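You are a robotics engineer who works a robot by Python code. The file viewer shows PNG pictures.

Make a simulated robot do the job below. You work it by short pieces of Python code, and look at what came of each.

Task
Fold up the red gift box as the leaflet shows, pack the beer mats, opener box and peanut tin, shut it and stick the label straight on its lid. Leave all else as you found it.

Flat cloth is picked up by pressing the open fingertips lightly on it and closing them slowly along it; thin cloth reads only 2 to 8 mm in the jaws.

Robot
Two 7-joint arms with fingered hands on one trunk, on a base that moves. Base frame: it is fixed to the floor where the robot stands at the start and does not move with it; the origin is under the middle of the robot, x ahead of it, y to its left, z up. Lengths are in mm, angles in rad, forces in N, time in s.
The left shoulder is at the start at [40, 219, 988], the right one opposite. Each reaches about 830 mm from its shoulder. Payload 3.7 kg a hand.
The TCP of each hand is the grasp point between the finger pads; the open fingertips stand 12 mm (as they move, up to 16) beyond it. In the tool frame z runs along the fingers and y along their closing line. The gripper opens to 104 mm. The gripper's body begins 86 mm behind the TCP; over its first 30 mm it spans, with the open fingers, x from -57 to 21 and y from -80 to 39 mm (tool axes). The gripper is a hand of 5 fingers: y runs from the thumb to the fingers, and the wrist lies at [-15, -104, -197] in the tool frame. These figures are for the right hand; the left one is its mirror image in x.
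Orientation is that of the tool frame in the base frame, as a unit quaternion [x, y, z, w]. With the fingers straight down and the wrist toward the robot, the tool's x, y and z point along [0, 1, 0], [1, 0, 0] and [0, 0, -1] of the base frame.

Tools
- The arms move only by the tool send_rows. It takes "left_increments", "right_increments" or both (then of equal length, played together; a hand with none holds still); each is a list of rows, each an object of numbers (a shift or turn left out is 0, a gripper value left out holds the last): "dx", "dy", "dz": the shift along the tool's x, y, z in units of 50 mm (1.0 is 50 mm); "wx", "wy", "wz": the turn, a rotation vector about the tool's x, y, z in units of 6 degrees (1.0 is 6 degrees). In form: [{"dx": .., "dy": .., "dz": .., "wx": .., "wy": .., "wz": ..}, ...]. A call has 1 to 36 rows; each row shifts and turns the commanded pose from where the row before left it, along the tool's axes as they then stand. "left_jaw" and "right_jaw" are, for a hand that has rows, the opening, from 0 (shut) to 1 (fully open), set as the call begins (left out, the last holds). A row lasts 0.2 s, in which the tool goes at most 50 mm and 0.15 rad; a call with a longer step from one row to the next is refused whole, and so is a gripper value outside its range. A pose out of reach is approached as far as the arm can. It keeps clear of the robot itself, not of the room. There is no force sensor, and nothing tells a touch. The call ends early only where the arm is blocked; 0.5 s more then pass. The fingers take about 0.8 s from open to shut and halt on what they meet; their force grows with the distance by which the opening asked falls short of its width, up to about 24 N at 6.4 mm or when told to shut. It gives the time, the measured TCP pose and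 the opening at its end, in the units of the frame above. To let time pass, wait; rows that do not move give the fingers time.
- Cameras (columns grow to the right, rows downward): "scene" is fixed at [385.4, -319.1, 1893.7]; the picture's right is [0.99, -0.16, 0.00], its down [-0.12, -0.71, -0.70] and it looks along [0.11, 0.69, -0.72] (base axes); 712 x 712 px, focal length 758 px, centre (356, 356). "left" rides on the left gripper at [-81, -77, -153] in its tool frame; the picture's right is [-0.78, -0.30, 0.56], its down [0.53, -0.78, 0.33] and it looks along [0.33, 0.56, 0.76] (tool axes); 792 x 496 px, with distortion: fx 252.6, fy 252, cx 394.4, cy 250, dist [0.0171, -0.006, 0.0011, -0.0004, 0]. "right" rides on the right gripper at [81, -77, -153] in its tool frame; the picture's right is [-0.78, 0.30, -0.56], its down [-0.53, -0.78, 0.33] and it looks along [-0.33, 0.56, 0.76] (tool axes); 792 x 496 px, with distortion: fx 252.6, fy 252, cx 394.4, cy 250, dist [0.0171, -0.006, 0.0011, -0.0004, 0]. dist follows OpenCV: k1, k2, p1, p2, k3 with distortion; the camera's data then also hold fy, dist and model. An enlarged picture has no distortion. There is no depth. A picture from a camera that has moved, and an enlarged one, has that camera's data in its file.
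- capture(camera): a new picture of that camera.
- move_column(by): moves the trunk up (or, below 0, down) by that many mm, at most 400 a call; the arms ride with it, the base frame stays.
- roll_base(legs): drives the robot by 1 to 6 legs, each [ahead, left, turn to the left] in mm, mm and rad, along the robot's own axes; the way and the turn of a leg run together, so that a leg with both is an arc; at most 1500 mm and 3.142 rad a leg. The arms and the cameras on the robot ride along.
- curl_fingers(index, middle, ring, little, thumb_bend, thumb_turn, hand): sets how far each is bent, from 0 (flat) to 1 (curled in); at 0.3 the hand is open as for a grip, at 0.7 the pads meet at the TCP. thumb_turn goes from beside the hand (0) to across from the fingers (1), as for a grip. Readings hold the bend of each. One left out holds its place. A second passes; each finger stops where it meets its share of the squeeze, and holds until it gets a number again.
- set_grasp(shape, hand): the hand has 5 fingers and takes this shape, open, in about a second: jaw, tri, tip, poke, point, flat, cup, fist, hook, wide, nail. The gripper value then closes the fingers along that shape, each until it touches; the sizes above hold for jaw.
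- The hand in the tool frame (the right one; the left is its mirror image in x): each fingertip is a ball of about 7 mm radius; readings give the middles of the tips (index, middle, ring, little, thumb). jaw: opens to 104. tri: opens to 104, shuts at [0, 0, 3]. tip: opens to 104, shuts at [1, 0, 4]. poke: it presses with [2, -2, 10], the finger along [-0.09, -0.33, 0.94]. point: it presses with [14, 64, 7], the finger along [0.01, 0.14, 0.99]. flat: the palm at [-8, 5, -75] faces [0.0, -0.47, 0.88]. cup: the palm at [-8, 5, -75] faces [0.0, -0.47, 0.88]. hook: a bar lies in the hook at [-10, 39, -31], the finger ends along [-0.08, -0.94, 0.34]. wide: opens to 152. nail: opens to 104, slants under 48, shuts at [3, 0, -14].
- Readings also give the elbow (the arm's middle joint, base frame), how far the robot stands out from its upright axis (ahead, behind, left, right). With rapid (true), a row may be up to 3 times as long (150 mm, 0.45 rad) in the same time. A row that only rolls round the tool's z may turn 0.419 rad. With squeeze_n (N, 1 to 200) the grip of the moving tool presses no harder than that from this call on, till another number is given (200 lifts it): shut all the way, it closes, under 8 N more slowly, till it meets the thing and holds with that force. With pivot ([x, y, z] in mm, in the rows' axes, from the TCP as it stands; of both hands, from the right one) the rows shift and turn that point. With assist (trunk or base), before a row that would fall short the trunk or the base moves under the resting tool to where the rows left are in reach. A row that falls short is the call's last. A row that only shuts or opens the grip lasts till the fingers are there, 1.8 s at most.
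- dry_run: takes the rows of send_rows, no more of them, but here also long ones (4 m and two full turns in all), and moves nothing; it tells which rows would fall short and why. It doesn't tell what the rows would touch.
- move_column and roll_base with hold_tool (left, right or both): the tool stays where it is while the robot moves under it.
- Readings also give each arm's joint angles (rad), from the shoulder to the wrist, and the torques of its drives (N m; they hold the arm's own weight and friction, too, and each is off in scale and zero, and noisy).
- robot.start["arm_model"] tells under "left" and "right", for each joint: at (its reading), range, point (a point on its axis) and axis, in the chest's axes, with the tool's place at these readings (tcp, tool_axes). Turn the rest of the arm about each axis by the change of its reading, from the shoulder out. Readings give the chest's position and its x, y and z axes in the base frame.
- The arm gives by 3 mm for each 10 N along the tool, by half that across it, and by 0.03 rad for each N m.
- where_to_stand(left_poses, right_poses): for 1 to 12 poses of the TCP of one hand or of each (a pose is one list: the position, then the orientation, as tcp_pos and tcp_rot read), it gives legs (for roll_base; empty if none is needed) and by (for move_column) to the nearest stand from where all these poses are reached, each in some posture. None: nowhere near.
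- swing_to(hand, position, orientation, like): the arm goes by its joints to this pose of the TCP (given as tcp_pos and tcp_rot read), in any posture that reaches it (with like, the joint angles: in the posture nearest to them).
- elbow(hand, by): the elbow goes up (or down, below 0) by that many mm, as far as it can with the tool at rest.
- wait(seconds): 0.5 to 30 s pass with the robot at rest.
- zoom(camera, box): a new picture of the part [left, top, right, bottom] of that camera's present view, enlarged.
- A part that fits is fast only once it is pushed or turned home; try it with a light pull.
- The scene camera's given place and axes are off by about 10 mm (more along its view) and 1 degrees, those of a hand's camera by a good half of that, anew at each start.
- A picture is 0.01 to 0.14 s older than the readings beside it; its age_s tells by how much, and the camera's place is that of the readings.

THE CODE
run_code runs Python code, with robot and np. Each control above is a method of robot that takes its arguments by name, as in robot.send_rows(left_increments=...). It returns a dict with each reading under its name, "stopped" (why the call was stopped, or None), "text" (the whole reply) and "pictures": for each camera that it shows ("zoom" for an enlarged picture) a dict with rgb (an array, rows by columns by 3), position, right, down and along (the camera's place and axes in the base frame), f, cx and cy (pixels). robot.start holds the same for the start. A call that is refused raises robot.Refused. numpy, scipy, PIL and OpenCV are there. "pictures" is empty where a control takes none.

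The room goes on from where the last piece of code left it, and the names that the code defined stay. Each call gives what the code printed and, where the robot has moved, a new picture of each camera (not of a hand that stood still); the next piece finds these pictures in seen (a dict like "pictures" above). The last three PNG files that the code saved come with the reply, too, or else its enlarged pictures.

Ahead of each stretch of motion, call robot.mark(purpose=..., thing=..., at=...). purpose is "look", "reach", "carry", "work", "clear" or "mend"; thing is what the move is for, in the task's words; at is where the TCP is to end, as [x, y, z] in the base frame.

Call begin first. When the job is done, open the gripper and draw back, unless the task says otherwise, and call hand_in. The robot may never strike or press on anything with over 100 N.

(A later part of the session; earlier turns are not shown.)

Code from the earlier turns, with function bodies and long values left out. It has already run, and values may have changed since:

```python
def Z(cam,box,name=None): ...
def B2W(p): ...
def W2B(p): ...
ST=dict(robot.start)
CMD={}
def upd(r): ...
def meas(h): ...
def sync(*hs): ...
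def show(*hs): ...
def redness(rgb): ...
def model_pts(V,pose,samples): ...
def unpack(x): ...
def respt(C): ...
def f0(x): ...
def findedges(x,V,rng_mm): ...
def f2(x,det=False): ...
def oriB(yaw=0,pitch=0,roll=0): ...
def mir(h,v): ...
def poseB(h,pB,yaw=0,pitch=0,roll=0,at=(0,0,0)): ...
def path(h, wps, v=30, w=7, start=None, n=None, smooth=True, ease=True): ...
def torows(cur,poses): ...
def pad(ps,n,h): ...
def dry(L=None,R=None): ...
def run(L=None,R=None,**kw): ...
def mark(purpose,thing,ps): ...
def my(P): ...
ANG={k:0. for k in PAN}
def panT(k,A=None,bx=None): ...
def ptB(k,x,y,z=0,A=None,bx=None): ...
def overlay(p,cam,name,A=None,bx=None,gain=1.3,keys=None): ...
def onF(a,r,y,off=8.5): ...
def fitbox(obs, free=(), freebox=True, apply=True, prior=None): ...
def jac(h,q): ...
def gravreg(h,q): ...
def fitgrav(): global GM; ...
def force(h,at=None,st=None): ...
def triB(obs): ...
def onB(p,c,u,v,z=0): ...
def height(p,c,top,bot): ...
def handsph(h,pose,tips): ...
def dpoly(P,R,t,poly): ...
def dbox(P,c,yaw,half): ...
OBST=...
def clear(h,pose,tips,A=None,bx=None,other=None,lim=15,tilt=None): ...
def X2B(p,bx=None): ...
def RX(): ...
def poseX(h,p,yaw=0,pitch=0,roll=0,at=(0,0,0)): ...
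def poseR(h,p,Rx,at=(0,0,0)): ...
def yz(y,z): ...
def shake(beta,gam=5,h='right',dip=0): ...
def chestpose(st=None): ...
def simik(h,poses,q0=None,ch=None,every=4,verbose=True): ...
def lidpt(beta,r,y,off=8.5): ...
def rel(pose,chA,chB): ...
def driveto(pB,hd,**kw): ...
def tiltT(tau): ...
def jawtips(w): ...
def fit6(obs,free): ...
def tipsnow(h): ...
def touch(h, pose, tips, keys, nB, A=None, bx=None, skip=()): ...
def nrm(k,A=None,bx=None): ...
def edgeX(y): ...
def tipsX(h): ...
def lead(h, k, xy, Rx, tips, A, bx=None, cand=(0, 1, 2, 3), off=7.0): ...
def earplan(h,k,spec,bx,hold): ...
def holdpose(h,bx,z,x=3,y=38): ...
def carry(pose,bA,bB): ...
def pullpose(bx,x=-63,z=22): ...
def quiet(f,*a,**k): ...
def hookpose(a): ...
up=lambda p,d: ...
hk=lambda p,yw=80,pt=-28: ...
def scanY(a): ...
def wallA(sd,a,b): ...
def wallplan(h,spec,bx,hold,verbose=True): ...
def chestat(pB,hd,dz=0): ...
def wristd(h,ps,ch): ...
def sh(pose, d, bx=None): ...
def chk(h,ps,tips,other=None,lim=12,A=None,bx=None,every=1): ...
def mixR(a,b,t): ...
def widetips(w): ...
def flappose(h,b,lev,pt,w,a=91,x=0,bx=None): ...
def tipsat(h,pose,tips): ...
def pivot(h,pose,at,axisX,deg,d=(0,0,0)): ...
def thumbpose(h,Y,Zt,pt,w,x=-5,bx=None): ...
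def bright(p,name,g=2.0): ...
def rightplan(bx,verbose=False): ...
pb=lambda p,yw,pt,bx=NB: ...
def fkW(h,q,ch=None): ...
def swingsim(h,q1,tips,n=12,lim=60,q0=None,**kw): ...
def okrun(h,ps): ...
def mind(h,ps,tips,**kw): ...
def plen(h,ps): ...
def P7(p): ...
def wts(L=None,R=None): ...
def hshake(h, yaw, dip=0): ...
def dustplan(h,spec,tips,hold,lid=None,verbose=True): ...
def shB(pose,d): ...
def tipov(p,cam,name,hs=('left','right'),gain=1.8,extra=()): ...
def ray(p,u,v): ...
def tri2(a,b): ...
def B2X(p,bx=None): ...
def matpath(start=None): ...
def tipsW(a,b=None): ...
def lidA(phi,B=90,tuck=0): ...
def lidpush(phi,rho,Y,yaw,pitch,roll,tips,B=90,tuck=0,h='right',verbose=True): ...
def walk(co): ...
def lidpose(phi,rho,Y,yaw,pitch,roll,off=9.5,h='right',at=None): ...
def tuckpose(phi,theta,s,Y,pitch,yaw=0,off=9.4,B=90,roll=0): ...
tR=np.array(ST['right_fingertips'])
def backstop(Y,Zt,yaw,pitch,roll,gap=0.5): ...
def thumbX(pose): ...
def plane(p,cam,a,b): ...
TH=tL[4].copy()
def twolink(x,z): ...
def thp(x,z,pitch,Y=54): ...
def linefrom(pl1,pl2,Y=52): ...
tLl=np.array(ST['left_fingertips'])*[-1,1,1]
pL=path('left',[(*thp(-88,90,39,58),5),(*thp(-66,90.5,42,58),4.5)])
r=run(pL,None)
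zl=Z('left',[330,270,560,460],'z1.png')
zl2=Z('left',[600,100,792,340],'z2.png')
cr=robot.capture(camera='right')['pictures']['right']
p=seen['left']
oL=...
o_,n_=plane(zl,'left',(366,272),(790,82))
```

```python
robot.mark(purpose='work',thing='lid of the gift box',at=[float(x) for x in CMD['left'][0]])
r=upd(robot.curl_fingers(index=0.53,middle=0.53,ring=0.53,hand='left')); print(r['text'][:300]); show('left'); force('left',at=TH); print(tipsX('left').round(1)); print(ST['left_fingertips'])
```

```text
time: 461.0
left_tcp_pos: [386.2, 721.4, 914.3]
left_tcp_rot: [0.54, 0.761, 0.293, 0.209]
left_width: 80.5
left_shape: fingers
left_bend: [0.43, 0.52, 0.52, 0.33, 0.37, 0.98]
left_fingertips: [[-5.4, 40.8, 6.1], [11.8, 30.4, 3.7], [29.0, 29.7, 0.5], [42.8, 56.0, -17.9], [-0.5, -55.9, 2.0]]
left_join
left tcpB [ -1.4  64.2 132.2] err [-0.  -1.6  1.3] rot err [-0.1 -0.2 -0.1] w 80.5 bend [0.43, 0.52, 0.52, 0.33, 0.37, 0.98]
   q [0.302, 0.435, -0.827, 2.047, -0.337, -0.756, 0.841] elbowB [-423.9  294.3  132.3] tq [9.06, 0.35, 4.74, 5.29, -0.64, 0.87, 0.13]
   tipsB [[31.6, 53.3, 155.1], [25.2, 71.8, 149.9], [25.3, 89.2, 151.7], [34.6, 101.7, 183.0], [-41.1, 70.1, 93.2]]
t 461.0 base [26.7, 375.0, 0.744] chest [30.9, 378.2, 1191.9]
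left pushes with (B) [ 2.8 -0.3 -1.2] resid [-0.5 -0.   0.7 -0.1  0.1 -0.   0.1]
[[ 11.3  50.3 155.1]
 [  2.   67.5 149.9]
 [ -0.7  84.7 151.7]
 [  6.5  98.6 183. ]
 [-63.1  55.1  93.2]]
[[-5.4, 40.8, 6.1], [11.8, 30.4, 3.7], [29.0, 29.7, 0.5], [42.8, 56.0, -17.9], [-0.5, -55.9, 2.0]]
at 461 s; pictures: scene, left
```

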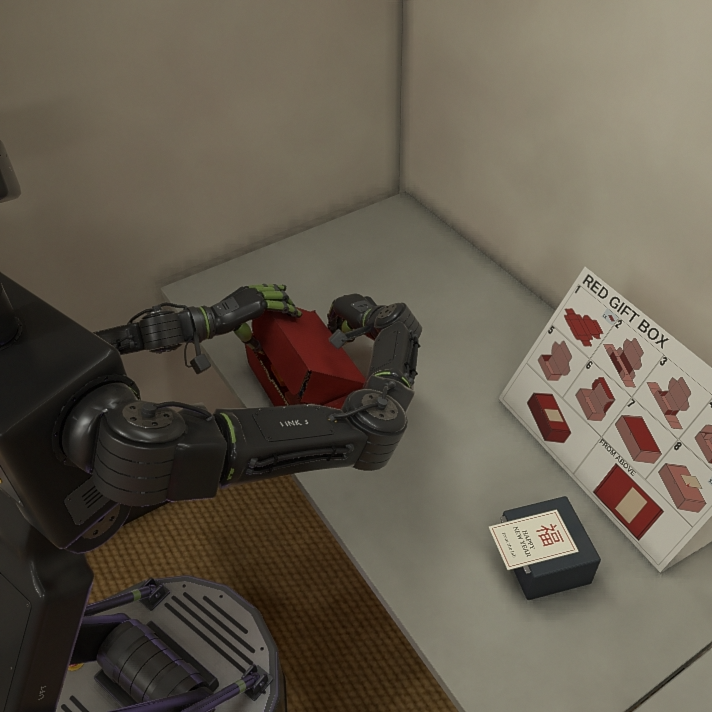

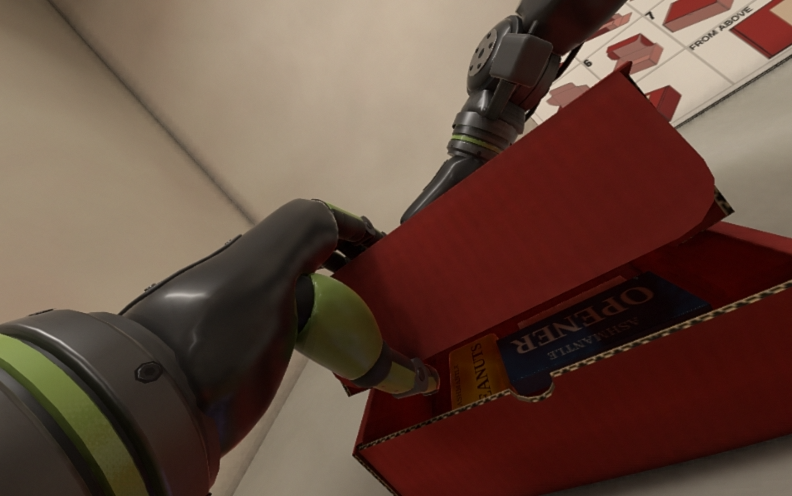

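```python
print(r['text'][300:1500])
p=seen['left']
zl=Z('left',[300,200,560,460],'z1.png'); bright(zl,'z1.png',1.8)
zs=Z('scene',[215,265,375,425],'z3.png'); bright(zs,'z3.png',1.7)
cr=robot.capture(camera='right')['pictures']['right']; bright(cr,'r.png',1.5)
oL=[(p,'left','sL',(-77.7,198,-1.4),(352,452)),(p,'left','F',(-153,0,0),(530,383)),(p,'left','lid',(302.5,-109,-1.4),(631,62)),(p,'left','tuck',(373,-82,-1.4),(686,238)),(p,'left','tuck',(351,-104,-1.4),(706,162)),(p,'left','dL',(272,176.2,0),(350,396)),(p,'left','dR',(272,-176.2,0),(732,210))]
ANG.update(lid=52,tuck=114)
fitbox(oL,free=['lid','tuck'],freebox=False,apply=True)
print('tip',B2X(ptB('tuck',373,55,0)).round(1))
```

```text
t angles: [0.302, 0.435, -0.827, 2.047, -0.337, -0.756, 0.841]
left_joint torques: [9.06, 0.35, 4.74, 5.29, -0.64, 0.87, 0.13]
left_elbow: [-94.9, 721.7, 914.4]
right_tcp_pos: [492.9, 746.0, 848.4]
right_tcp_rot: [-0.153, 0.97, 0.163, -0.097]
right_width: 5.9
right_shape: wide
right_bend: [0.68, 0.67, 0.68, 0.68, 0.68, 1.0]
right_fingertips: [[5.0, 10.4, 4.0], [-11.7, 9.5, 4.6], [-28.3, 9.8, 0.0], [-41.5, 12.8, -12.0], [0.1, -11.4, 3.4]]
right_joint angles: [1.107, 0.454, -1.351, 1.005, 2.176, -0.737, -1.082]
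right_joint torques: [17.17, 0.25, 5.86, 3.55, 0.83, -0.07, -0.1]
right_elbow: [482.2, 328.5, 1064.8]
trunk travel left (down, up): [-430.0, 42.0]
robot x, y, heading: [26.7, 375.0, 0.744]
stands out: [658.0, 322.0, 413.0, 413.0]
chest position: [30.9, 378.2, 1191.9]
chest axes: [[0.7366, 0.6763, -0.0024], [-0.6763, 0.7366, 0.0002], [0.0019, 0.0014, 1.0]]
box [12.3  5.5 -9.3] {'lid': np.float64(49.7), 'tuck': np.float64(104.1)} res [ 0.7  1.6  1.   1.2 -1.6  1.  -0.7  0.2  0.3 -1.2  1.1  0.   0.9  0.9]
tip [-69.2  55.  111.5]
at 461 s; pictures: z1.png, z3.png, r.png
```

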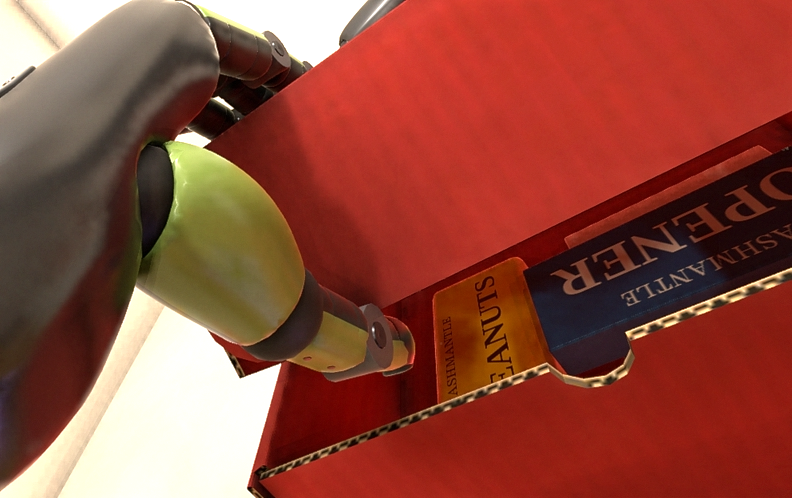

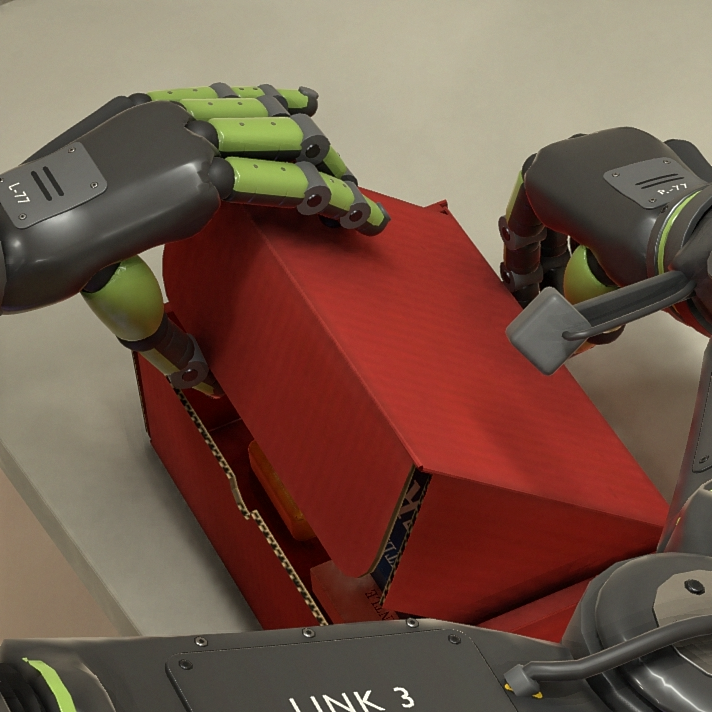

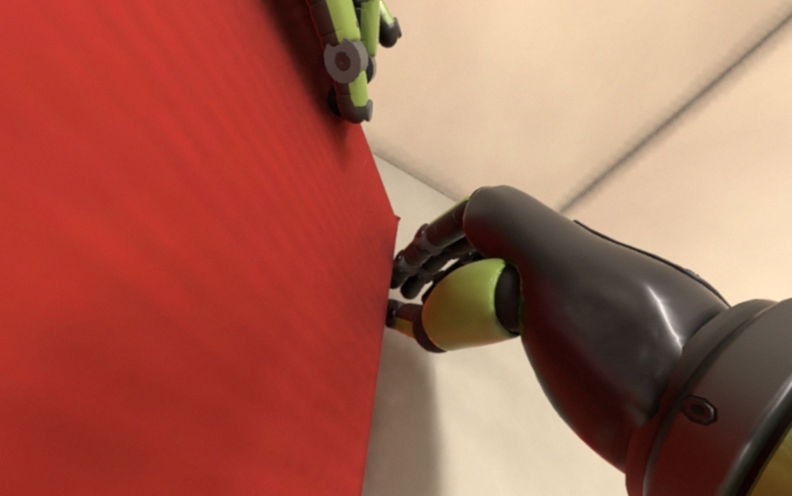

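```python
tL=np.array(ST['left_fingertips'])*[-1,1,1]; TH=tL[4].copy()
print(thumbX(CMD['left']).round(1))
wp=[thp(-69.5,92,39,57),thp(-72.5,89.5,32,57),thp(-73,88.5,24,57)]
pL=path('left',wp,v=3,w=2.2)
print(len(pL),okrun('left',pL)[0])
for w_ in wp: print(B2X(W2B(w_[0]+w_[1]@mir('left',tL[1]))).round(1), clear('left',w_,tL,lidA(25,90,107),other=('right',meas('right'),tR),lim=12))
mark('work','lid of the gift box',pL)
r=run(pL,None); print(r['stopped']); show(); force('left',at=TH); force('right',at=tR[0]); print(tipsX('left').round(1)); print(ST['left_fingertips'])
zl=Z('left',[300,200,560,460],'z1.png'); bright(zl,'z1.png',1.8)
zs=Z('scene',[215,265,375,425],'z3.png'); bright(zs,'z3.png',1.7)
```

```text
[-63.4  56.7  92. ]
10 True
[ -1.4  69.3 145. ] F/thumb:6 tuck/thumb:-6
[  1.6  69.3 133.8] F/thumb:3 lid/tip1:11 tuck/thumb:-4
[  6.5  69.3 122. ] F/thumb:2 lid/tip1:2 tuck/thumb:-3
None
left tcpB [ -2.   65.  112.5] err [-1.1 -0.9 -0.6] rot err [-0.1  0.  -0.1] w 70.9 bend [0.53, 0.52, 0.53, 0.33, 0.37, 0.98]
   q [0.517, 0.428, -0.901, 2.016, 0.054, -1.089, 0.714] elbowB [-372.8  305.   163. ] tq [10.68, -0.32, 5.75, 4.94, -0.85, 1.21, 0.16]
   tipsB [[25.3, 54.1, 121.4], [28.3, 70.9, 122.1], [29.0, 88.2, 123.9], [48.3, 100.1, 151.6], [-51.8, 71.8, 88.4]]
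right tcpB [103.9  34.7  66.5] err [2.1 0.1 0.6] rot err [ 0.4 -0.1 -0.2] w 4.8 bend [0.67, 0.67, 0.68, 0.68, 0.68, 1.0]
   q [1.107, 0.454, -1.353, 1.007, 2.175, -0.737, -1.082] elbowB [-104.8 -326.9  282.7] tq [17.28, 0.62, 5.27, 3.45, 0.78, 0.0, -0.09]
   tipsB [[99.9, 47.2, 66.9], [116.9, 43.3, 63.9], [133.5, 39.3, 66.0], [147.9, 35.5, 76.3], [101.4, 25.5, 59.4]]
t 463.5 base [26.7, 375.0, 0.744] chest [30.9, 378.4, 1191.8]
left pushes with (B) [ 2.1 -0.6 -0.6] resid [-1.  -0.2  0.9 -0.1  0.  -0.   0.1]
right pushes with (B) [-1.8 -0.3 -0.7] resid [ 0.6  0.2 -0.4  0.6 -0.   0.  -0.1]
[[  5.   50.1 121.4]
 [  5.2  67.1 122.1]
 [  3.1  84.3 123.9]
 [ 20.3  99.2 151.6]
 [-74.   55.1  88.4]]
[[-6.3, 29.8, 3.6], [10.7, 30.3, 3.0], [27.9, 29.1, 0.4], [42.8, 56.0, -17.9], [-1.4, -55.8, 1.6]]
at 463 s; pictures: scene, left, z1.png, z3.png
```

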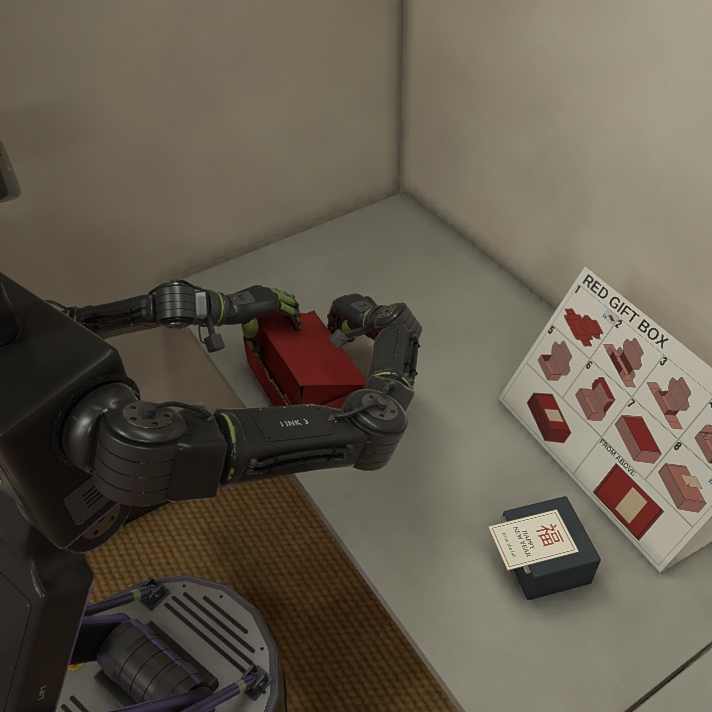

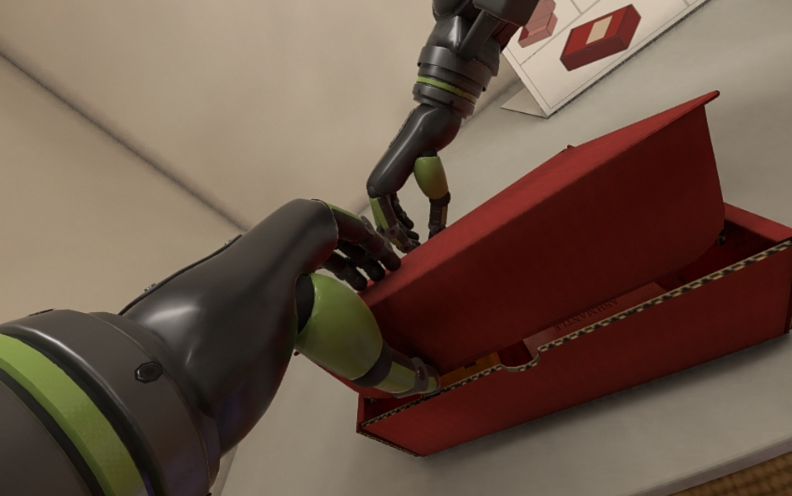

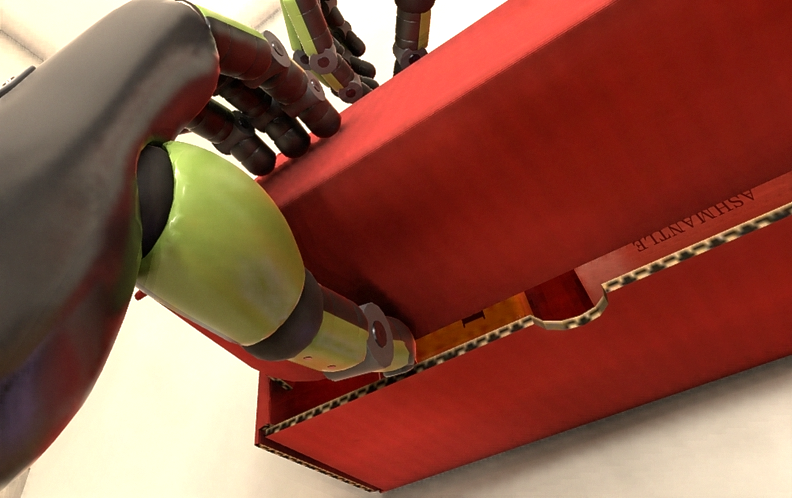

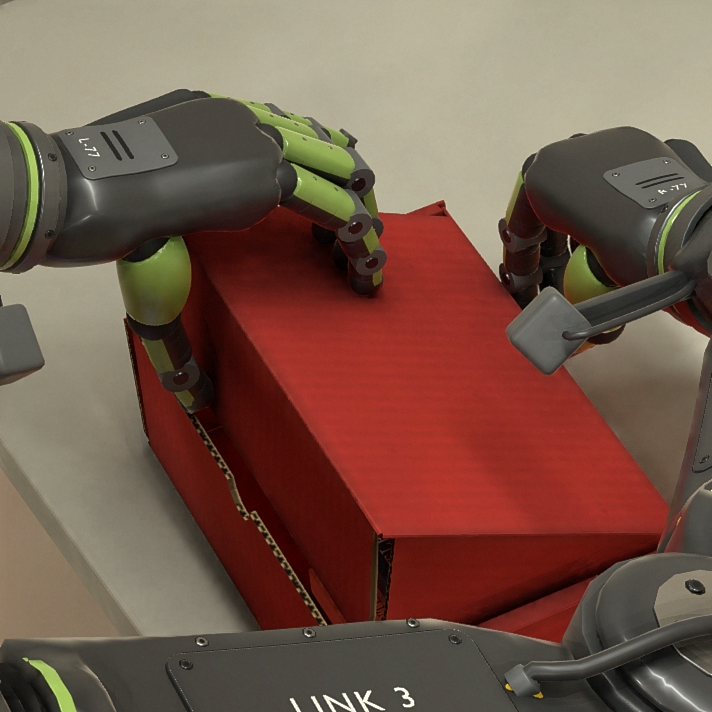

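```python
robot.mark(purpose='work',thing='lid of the gift box',at=[float(x) for x in CMD['left'][0]])
r=upd(robot.curl_fingers(index=0.66,middle=0.66,ring=0.66,hand='left')); show('left'); force('left',at=TH); print(tipsX('left').round(1)); print(ST['left_fingertips'])
zl=Z('left',[300,200,560,460],'z1.png'); bright(zl,'z1.png',1.8)
zs=Z('scene',[215,265,375,425],'z3.png'); bright(zs,'z3.png',1.7)
```

```text
left tcpB [ -2.2  64.5 113.4] err [-1.4 -1.4  0.3] rot err [-0.1 -0.2 -0.1] w 57.7 bend [0.62, 0.59, 0.67, 0.33, 0.37, 0.98]
   q [0.515, 0.429, -0.901, 2.016, 0.051, -1.084, 0.714] elbowB [-374.1  307.   160.3] tq [9.45, 0.75, 5.12, 4.36, -0.54, 0.56, 0.11]
   tipsB [[13.0, 54.5, 115.8], [20.3, 74.3, 114.8], [13.1, 89.0, 118.4], [47.9, 99.6, 152.7], [-53.0, 72.6, 87.9]]
t 464.6 base [26.8, 375.0, 0.744] chest [31.2, 378.3, 1191.8]
left pushes with (B) [-0.9  0.6 -2.2] resid [-0.7 -0.   1.  -0.2  0.  -0.1  0.1]
[[ -7.2  48.4 115.8]
 [ -3.2  69.2 114.8]
 [-12.7  82.6 118.4]
 [ 19.9  98.6 152.7]
 [-75.2  55.6  87.9]]
[[-7.4, 16.2, 4.7], [13.4, 19.4, 7.2], [26.7, 12.2, 0.0], [42.8, 56.0, -17.9], [-0.3, -57.3, 2.2]]
at 465 s; pictures: scene, left, z1.png, z3.png
```

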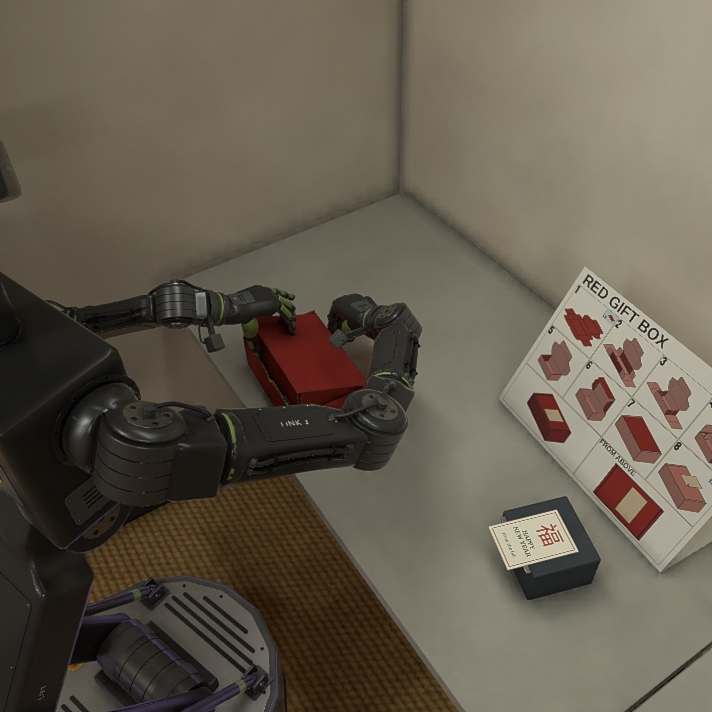

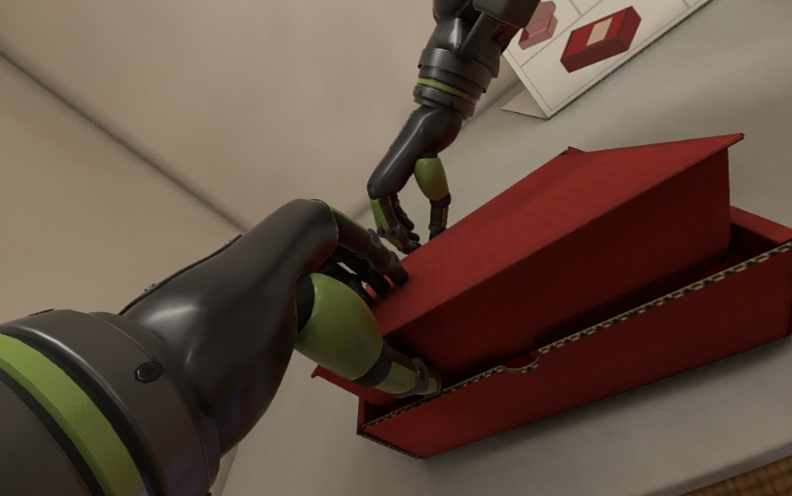

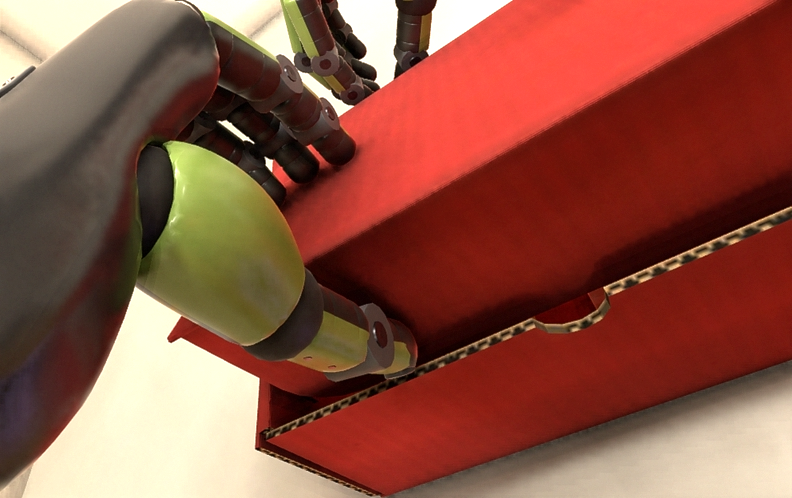

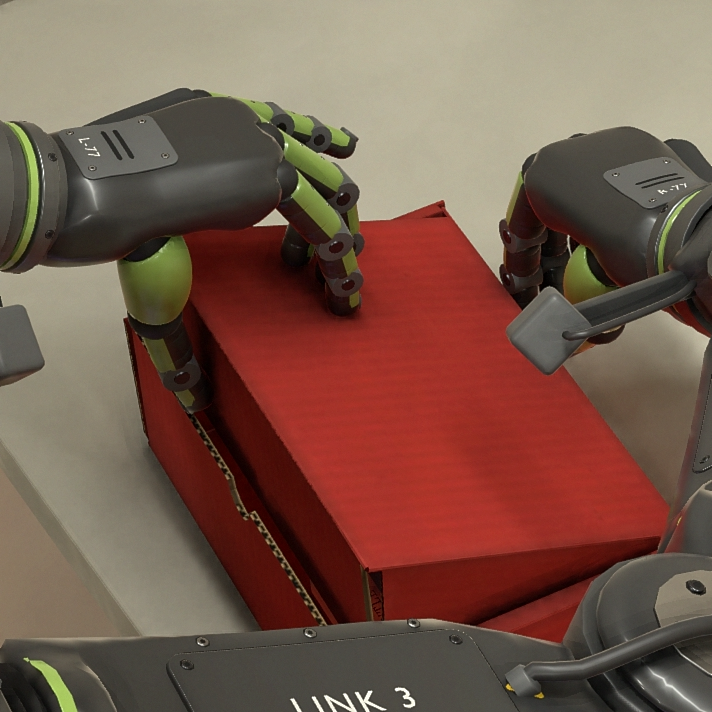

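```python
sync('left')
tL=np.array(ST['left_fingertips'])*[-1,1,1]; IX=tL[0].copy()
def fp(x,z,pitch,Y=44): return poseX('left',[x,Y,z],0,pitch,0,at=IX)
print(tipsX('left')[0])
wp=[(*fp(-14,124,23,48),7),(*fp(-42,134,20,38),12),(*fp(-47,122,20,36),9),(*fp(-50,96,20,36),7),(*fp(-51,86.5,20,36),4)]
pL=path('left',wp)
print(len(pL),okrun('left',pL)[0]); chk('left',pL[-1:],tL,A=lidA(0,90,90),lim=15)
mark('work','lid of the gift box',pL)
r=run(pL,None); print(r['stopped']); show(); force('left',at=IX); force('right',at=tR[0]); print(tipsX('left').round(1))
zs=Z('scene',[215,280,385,440],'z3.png'); bright(zs,'z3.png',1.7)
cr=robot.capture(camera='right')['pictures']['right']; bright(cr,'r.png',1.5)
```

```text
[ -7.2  48.4 115.8]
13 True
   left 0 F/tip2:14 lid/tip1:-1 tuck/tip2:12
None
left tcpB [-47.4  60.1  86. ] err [0.2 0.8 0.6] rot err [ 0.  -0.2  0. ] w 51.7 bend [0.64, 0.69, 0.66, 0.33, 0.38, 0.98]
   q [0.419, 0.457, -0.927, 2.107, 0.005, -1.15, 0.733] elbowB [-400.   309.7  147.6] tq [7.72, 0.73, 4.05, 4.98, -0.31, 0.51, 0.14]
   tipsB [[-34.6, 52.1, 85.6], [-38.8, 69.1, 82.1], [-30.7, 86.4, 90.1], [5.3, 94.9, 122.2], [-95.6, 67.3, 65.4]]
right tcpB [103.6  35.   66.3] err [1.8 0.4 0.4] rot err [ 0.3 -0.1 -0.1] w 6.3 bend [0.68, 0.67, 0.68, 0.68, 0.68, 1.0]
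   q [1.107, 0.454, -1.353, 1.007, 2.175, -0.737, -1.082] elbowB [-104.8 -326.9  282.7] tq [17.91, 1.4, 5.77, 3.1, 0.66, 0.37, -0.25]
   tipsB [[99.5, 47.4, 66.6], [116.6, 43.6, 63.7], [133.2, 39.6, 65.8], [147.6, 35.9, 76.1], [101.1, 25.8, 59.2]]
t 467.4 base [26.7, 375.0, 0.744] chest [30.9, 378.3, 1191.8]
left pushes with (B) [-2.2  0.4 -1.7] resid [-0.8 -0.2  0.7 -0.   0.1 -0.   0.1]
right pushes with (B) [-0.  -0.6 -0.6] resid [ 0.6  0.3 -0.3  0.9 -0.  -0.  -0.2]
[[ -53.8   38.4   85.6]
 [ -60.7   54.5   82.1]
 [ -55.5   72.9   90.1]
 [ -21.4   87.1  122.2]
 [-116.4   43.6   65.4]]
at 467 s; pictures: scene, left, z3.png, r.png
```

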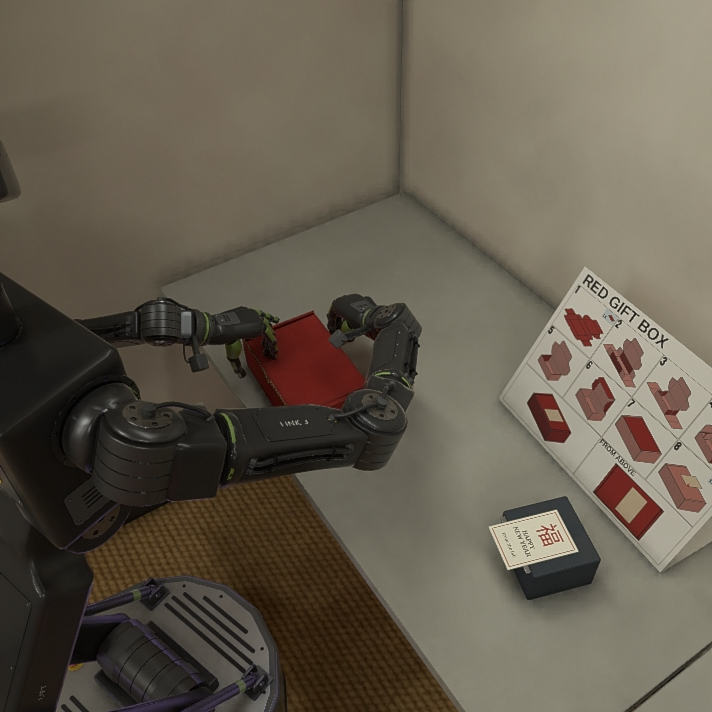

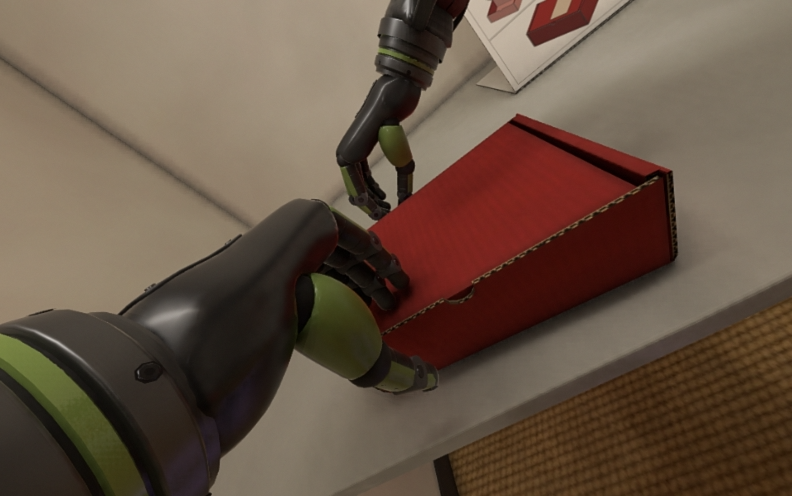

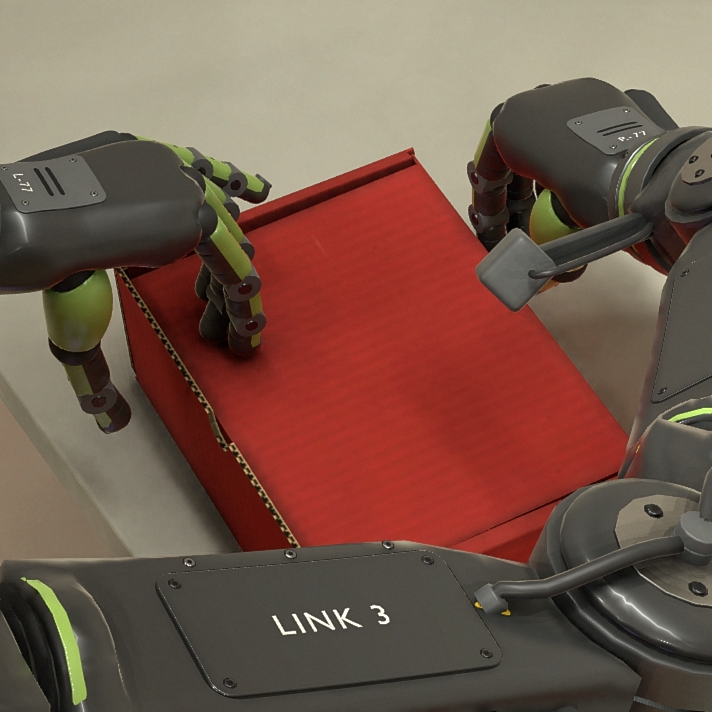

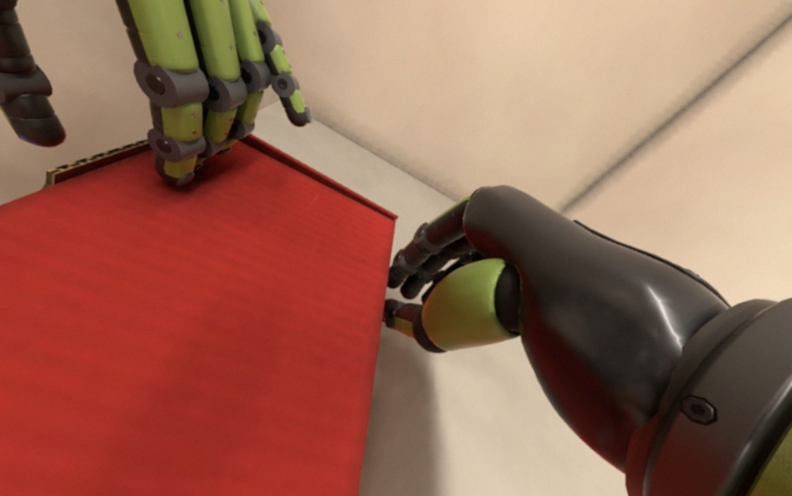

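```python
wp=[(*fp(-51,100,20,36),7),(*fp(-62,135,22,70),20),(*fp(-85,160,26,130),26)]
pL=path('left',wp)
print(len(pL),okrun('left',pL)[0])
mark('clear','lid of the gift box',pL)
r=run(pL,None); print(r['stopped']); show('left')
zs=Z('scene',[215,280,385,440],'z3.png'); bright(zs,'z3.png',1.7)
cr=robot.capture(camera='right')['pictures']['right']; bright(cr,'r.png',1.5)
```

```text
9 True
None
left tcpB [-65.9 159.8 157.5] err [-0.1  2.2  0.4] rot err [-0.1  0.4 -0.1] w 51.7 bend [0.64, 0.7, 0.66, 0.33, 0.38, 0.98]
   q [0.394, 0.806, -0.705, 2.309, 0.258, -1.016, 0.723] elbowB [-450.2  391.9  208.1] tq [8.65, 4.25, 5.71, 4.0, -0.52, 0.88, 0.07]
   tipsB [[-53.1, 151.7, 158.4], [-58.1, 169.5, 154.1], [-49.5, 186.1, 162.6], [-16.7, 195.2, 197.7], [-111.8, 166.6, 132.3]]
t 469.6 base [26.7, 375.0, 0.744] chest [29.1, 378.6, 1192.2]
at 470 s; pictures: scene, left, z3.png, r.png
```

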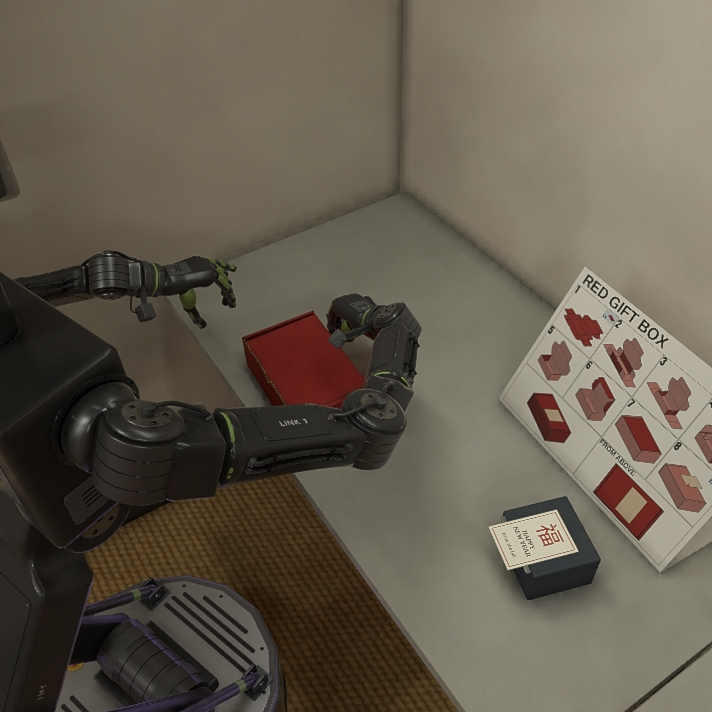

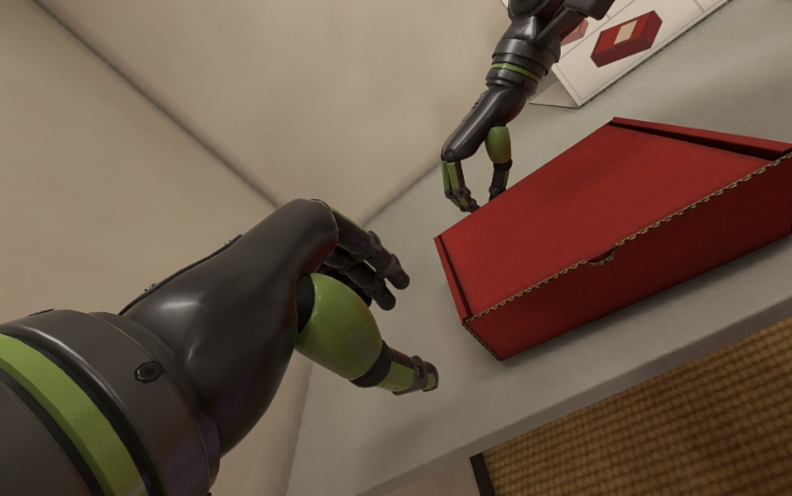

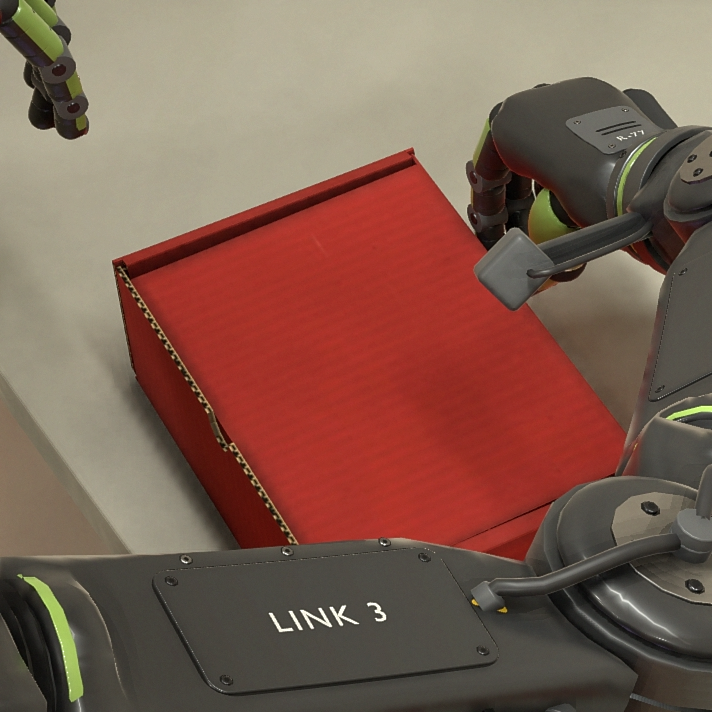

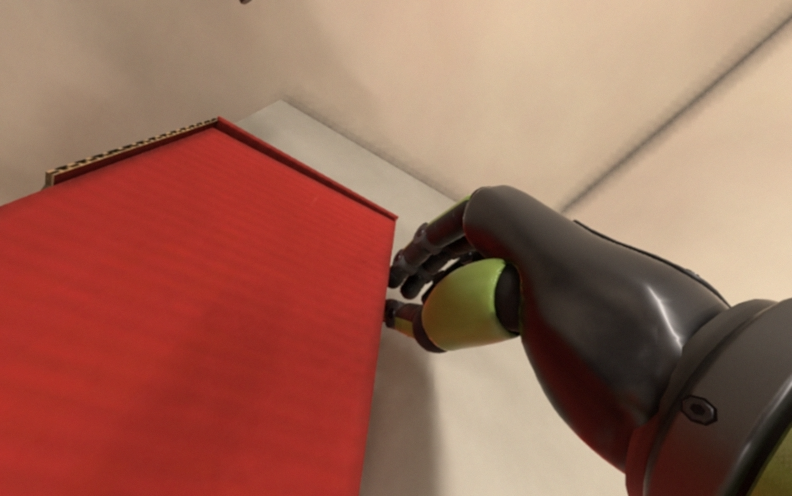

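```python
ANG.update(lid=91.4,tuck=90,B=90)
zd=Z('scene',[480,485,610,615],'z1.png'); bright(zd,'z1.png',1.5)
zd2=Z('scene',[485,505,565,585],'z2.png'); bright(zd2,'z2.png',1.5)
zq=Z('scene',[640,440,712,520],'z3.png'); bright(zq,'z3.png',1.5)
```

```text
at 470 s; pictures: z1.png, z2.png, z3.png
```

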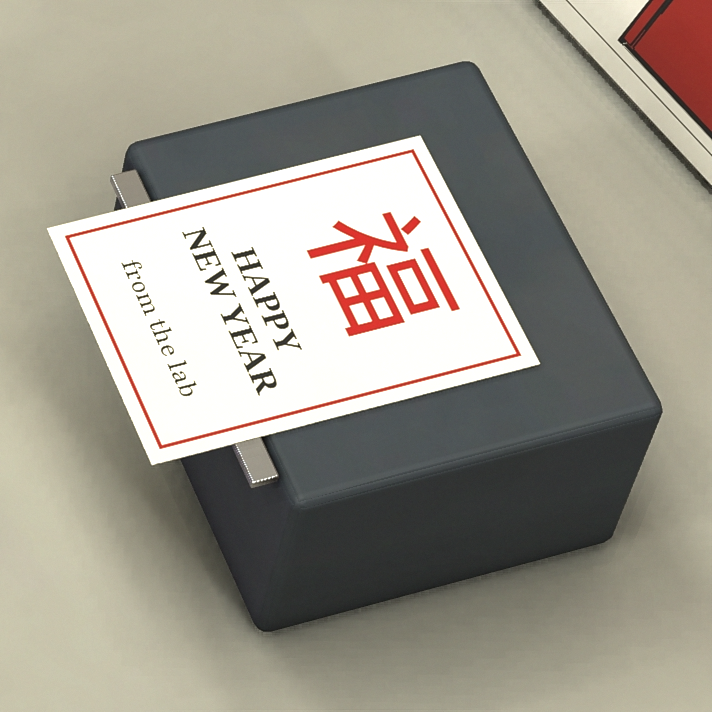

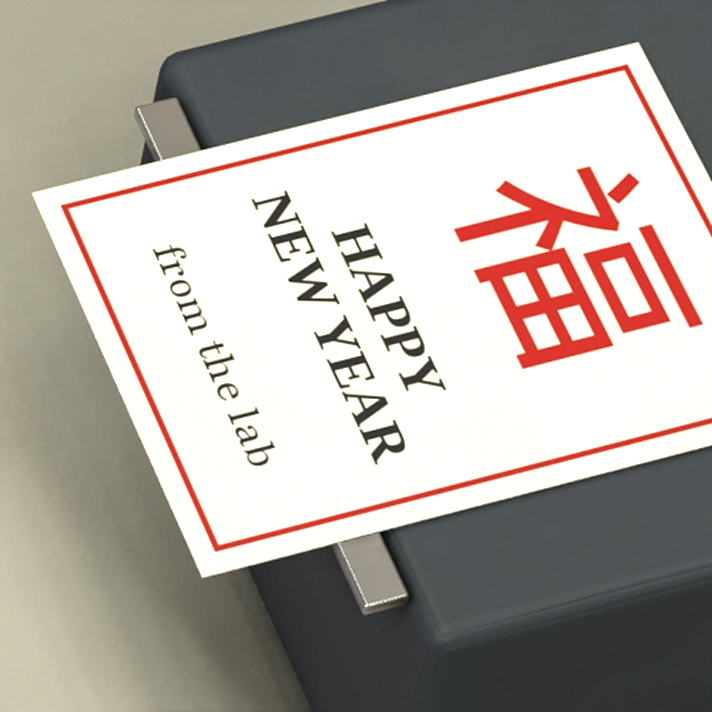

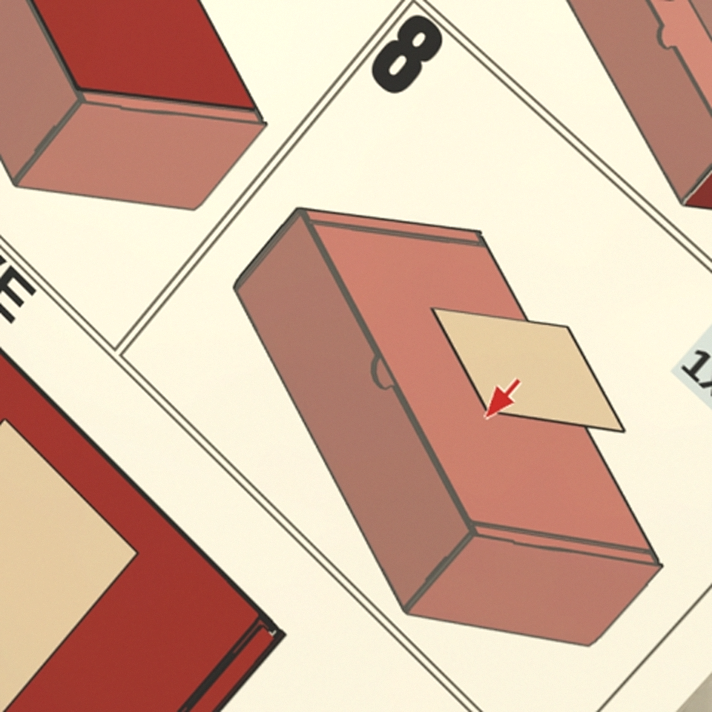

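```python
LC=[(47,228),(421,136),(541,363),(151,464)]
for z_ in (70,77,84):
    q_=np.array([onB(zd,'scene',u,v,z_) for u,v in LC])
    print(z_,q_[:,:2].round(1).tolist(),[round(np.linalg.norm(q_[(i+1)%4]-q_[i]),1) for i in range(4)],[round(np.degrees(np.arctan2(*(q_[(i+1)%4]-q_[i])[1::-1])),1) for i in range(4)])
# dispenser: bottom corners vs top corners
for top,bot in (((296,503),(259,636)),((665,410),(614,541))):
    b_=onB(zd,'scene',*bot,0)
    best=min(range(50,100),key=lambda z_:np.linalg.norm(onB(zd,'scene',*top,z_)[:2]-b_[:2])); print(b_.round(1),best,onB(zd,'scene',*top,best).round(1))
for u,v in [(111,176),(252,483),(278,477),(134,170)]: print('bar',onB(zd,'scene',u,v,76).round(1))
```

```text
70 [[29.9, -455.7], [135.3, -500.4], [105.9, -570.1], [0.2, -525.4]] [np.float64(114.5), np.float64(75.6), np.float64(114.8), np.float64(75.9)] [np.float64(-23.0), np.float64(-112.8), np.float64(157.1), np.float64(66.9)]
77 [[26.3, -458.3], [130.9, -502.8], [101.8, -572.0], [-3.3, -527.6]] [np.float64(113.7), np.float64(75.1), np.float64(114.1), np.float64(75.3)] [np.float64(-23.0), np.float64(-112.8), np.float64(157.1), np.float64(66.9)]
84 [[22.6, -460.9], [126.6, -505.1], [97.7, -573.9], [-6.7, -529.8]] [np.float64(112.9), np.float64(74.6), np.float64(113.3), np.float64(74.8)] [np.float64(-23.0), np.float64(-112.8), np.float64(157.1), np.float64(66.9)]
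[  20.  -559.7    0. ] 75 [  19.8 -558.9   75. ]
[ 120.  -601.9    0. ] 73 [ 119.4 -601.2   73. ]
bar [  52.9 -457.    76. ]
bar [  14.4 -547.9   76. ]
bar [  21.1 -551.    76. ]
bar [  59.5 -459.7   76. ]
at 470 s; pictures: none, as the robot has not moved
```

```python
sync('right')
OBST['disp']=(np.array([94.,-527.,37.5]),-23,np.array([55.,58.,37.5]))
uL=np.array([np.cos(np.radians(-23)),np.sin(np.radians(-23)),0]); vL=np.array([-uL[1],uL[0],0]); NE=np.array([12.,-492.7,76.])
def labp(s,dz,pitch=65,v=0): return poseB('right',NE+s*uL+v*vL+[0,0,dz],-23,pitch,0)
a=CMD['right']
wp=[(*sh(a,(10,-4,30)),16),poseB('right',[115,-60,140],62,26,4),poseB('right',[70,-230,155],25,40),poseB('right',[0,-400,125],-10,56),labp(-50,12,64)]
pR=path('right',wp,v=36,w=7.5)
print(len(pR),okrun('right',pR)); print(wristd('right',pR,chestpose()).round(0)); chk('right',pR,widetips(6),lim=20); q1=simik('right',pR,every=2)
print(clear('right',labp(10,3,65),widetips(30),lim=40), '|', clear('right',labp(-50,12,64),widetips(104),lim=40))
pl=path('right',[labp(10,3,65),labp(-25,60,62),poseX('right',[-70,-250,170],-5,58),poseX('right',[-55,-19.5,140],0,55),poseX('right',[-48,-19.5,95],0,55)],v=36,start=pR[-1])
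print(wristd('right',pl,chestpose()).round(0)); simik('right',pl,q0=q1,every=2)
```

```text
19 (True, 'every row is in reach\nright fingertips at the last pose, as now bent (base frame): [[624.0, 240.0, 878.0], [625.0, 223.0, 878.0], [623.0, 206.0, 880.0], [615.0, 191.0, 888.0], [614.0, 233.0, 859.0]]')
[554. 553. 537. 503. 471. 444. 417. 390. 365. 344. 328. 318. 313. 313. 319. 329. 347. 370. 383.]
   right 0 B/tip0:-2 lid/tip0:-1
   right 1 B/thumb:9 lid/thumb:9
   right 2 B/thumb:20 lid/thumb:20
   0 [1.12, 0.45, -1.36, 1.01, 2.17, -0.74, -1.07] e0.0 elb [ -98. -324.  286.] wr [ 116. -135.  220.]
   2 [1.17, 0.54, -1.38, 1.13, 2.14, -0.68, -0.95] e0.0 elb [ -97. -349.  302.] wr [ 110. -148.  249.]
   4 [1.23, 0.85, -1.51, 1.52, 1.98, -0.35, -0.62] e0.0 elb [-126. -438.  335.] wr [  60. -220.  270.]
   6 [0.96, 1.05, -1.25, 1.78, 1.05, -0.26, 0.23] e0.0 elb [-180. -494.  315.] wr [   3. -271.  265.]
   8 [0.31, 1.09, -0.58, 2.0, 0.41, -0.39, 0.69] e0.0 elb [-258. -524.  265.] wr [ -60. -307.  254.]
   10 [-0.2, 0.92, -0.07, 2.15, 0.07, -0.46, 0.81] e0.0 elb [-344. -520.  217.] wr [-118. -334.  236.]
   12 [-0.45, 0.62, 0.19, 2.21, -0.17, -0.41, 0.79] e0.0 elb [-432. -476.  171.] wr [-167. -354.  207.]
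   14 [-0.53, 0.27, 0.38, 2.19, -0.37, -0.23, 0.75] e0.0 elb [-498. -393.  139.] wr [-207. -370.  169.]
   16 [-0.47, -0.05, 0.59, 2.08, -0.47, 0.03, 0.68] e0.0 elb [-513. -299.  120.] wr [-233. -386.  124.]
   18 [-0.36, -0.21, 0.78, 1.93, -0.46, 0.28, 0.58] e0.0 elb [-493. -245.  112.] wr [-245. -400.   81.]
table/wrist:31 disp/tip1:17 | table/thumb:25
[403. 425. 400. 353. 332. 309. 286. 266. 251. 244. 244. 251. 267. 292. 322. 352. 377. 391. 409. 423.]
   0 [-0.29, -0.15, 0.78, 1.85, -0.46, 0.27, 0.57] e0.0 elb [-468. -257.  103.] wr [-220. -411.   74.]
   2 [-0.26, -0.08, 0.75, 1.86, -0.46, 0.18, 0.59] e0.0 elb [-456. -277.  100.] wr [-200. -420.   93.]
   4 [-0.44, -0.08, 0.68, 2.14, -0.42, -0.02, 0.63] e0.0 elb [-508. -289.  117.] wr [-237. -399.  146.]
   6 [-0.56, -0.21, 0.57, 2.31, -0.46, -0.04, 0.59] e0.0 elb [-547. -255.  136.] wr [-270. -350.  164.]
   8 [-0.75, -0.16, 0.22, 2.43, -1.61, -0.29, 1.61] e0.0 elb [-592. -276.  168.] wr [-299. -281.  176.]
   10 [-0.8, -0.22, -0.09, 2.45, -1.85, -0.39, 1.59] e0.0 elb [-605. -253.  181.] wr [-315. -210.  184.]
   12 [-0.75, -0.31, -0.32, 2.37, -2.0, -0.47, 1.51] e0.0 elb [-596. -218.  178.] wr [-313. -141.  187.]
   14 [-0.58, -0.37, -0.51, 2.16, -2.04, -0.63, 1.4] e0.0 elb [-558. -186.  157.] wr [-296.  -57.  185.]
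   16 [-0.38, -0.37, -0.6, 1.94, -1.96, -0.81, 1.33] e0.0 elb [-506. -171.  133.] wr [-276.    6.  176.]
   18 [-0.29, -0.34, -0.58, 1.8, -1.94, -0.85, 1.42] e0.0 elb [-482. -176.  123.] wr [-262.   16.  144.]
   19 [-0.27, -0.31, -0.57, 1.74, -1.96, -0.88, 1.5] e0.0 elb [-475. -184.  118.] wr [-259.   15.  123.]
at 470 s; pictures: scene
```

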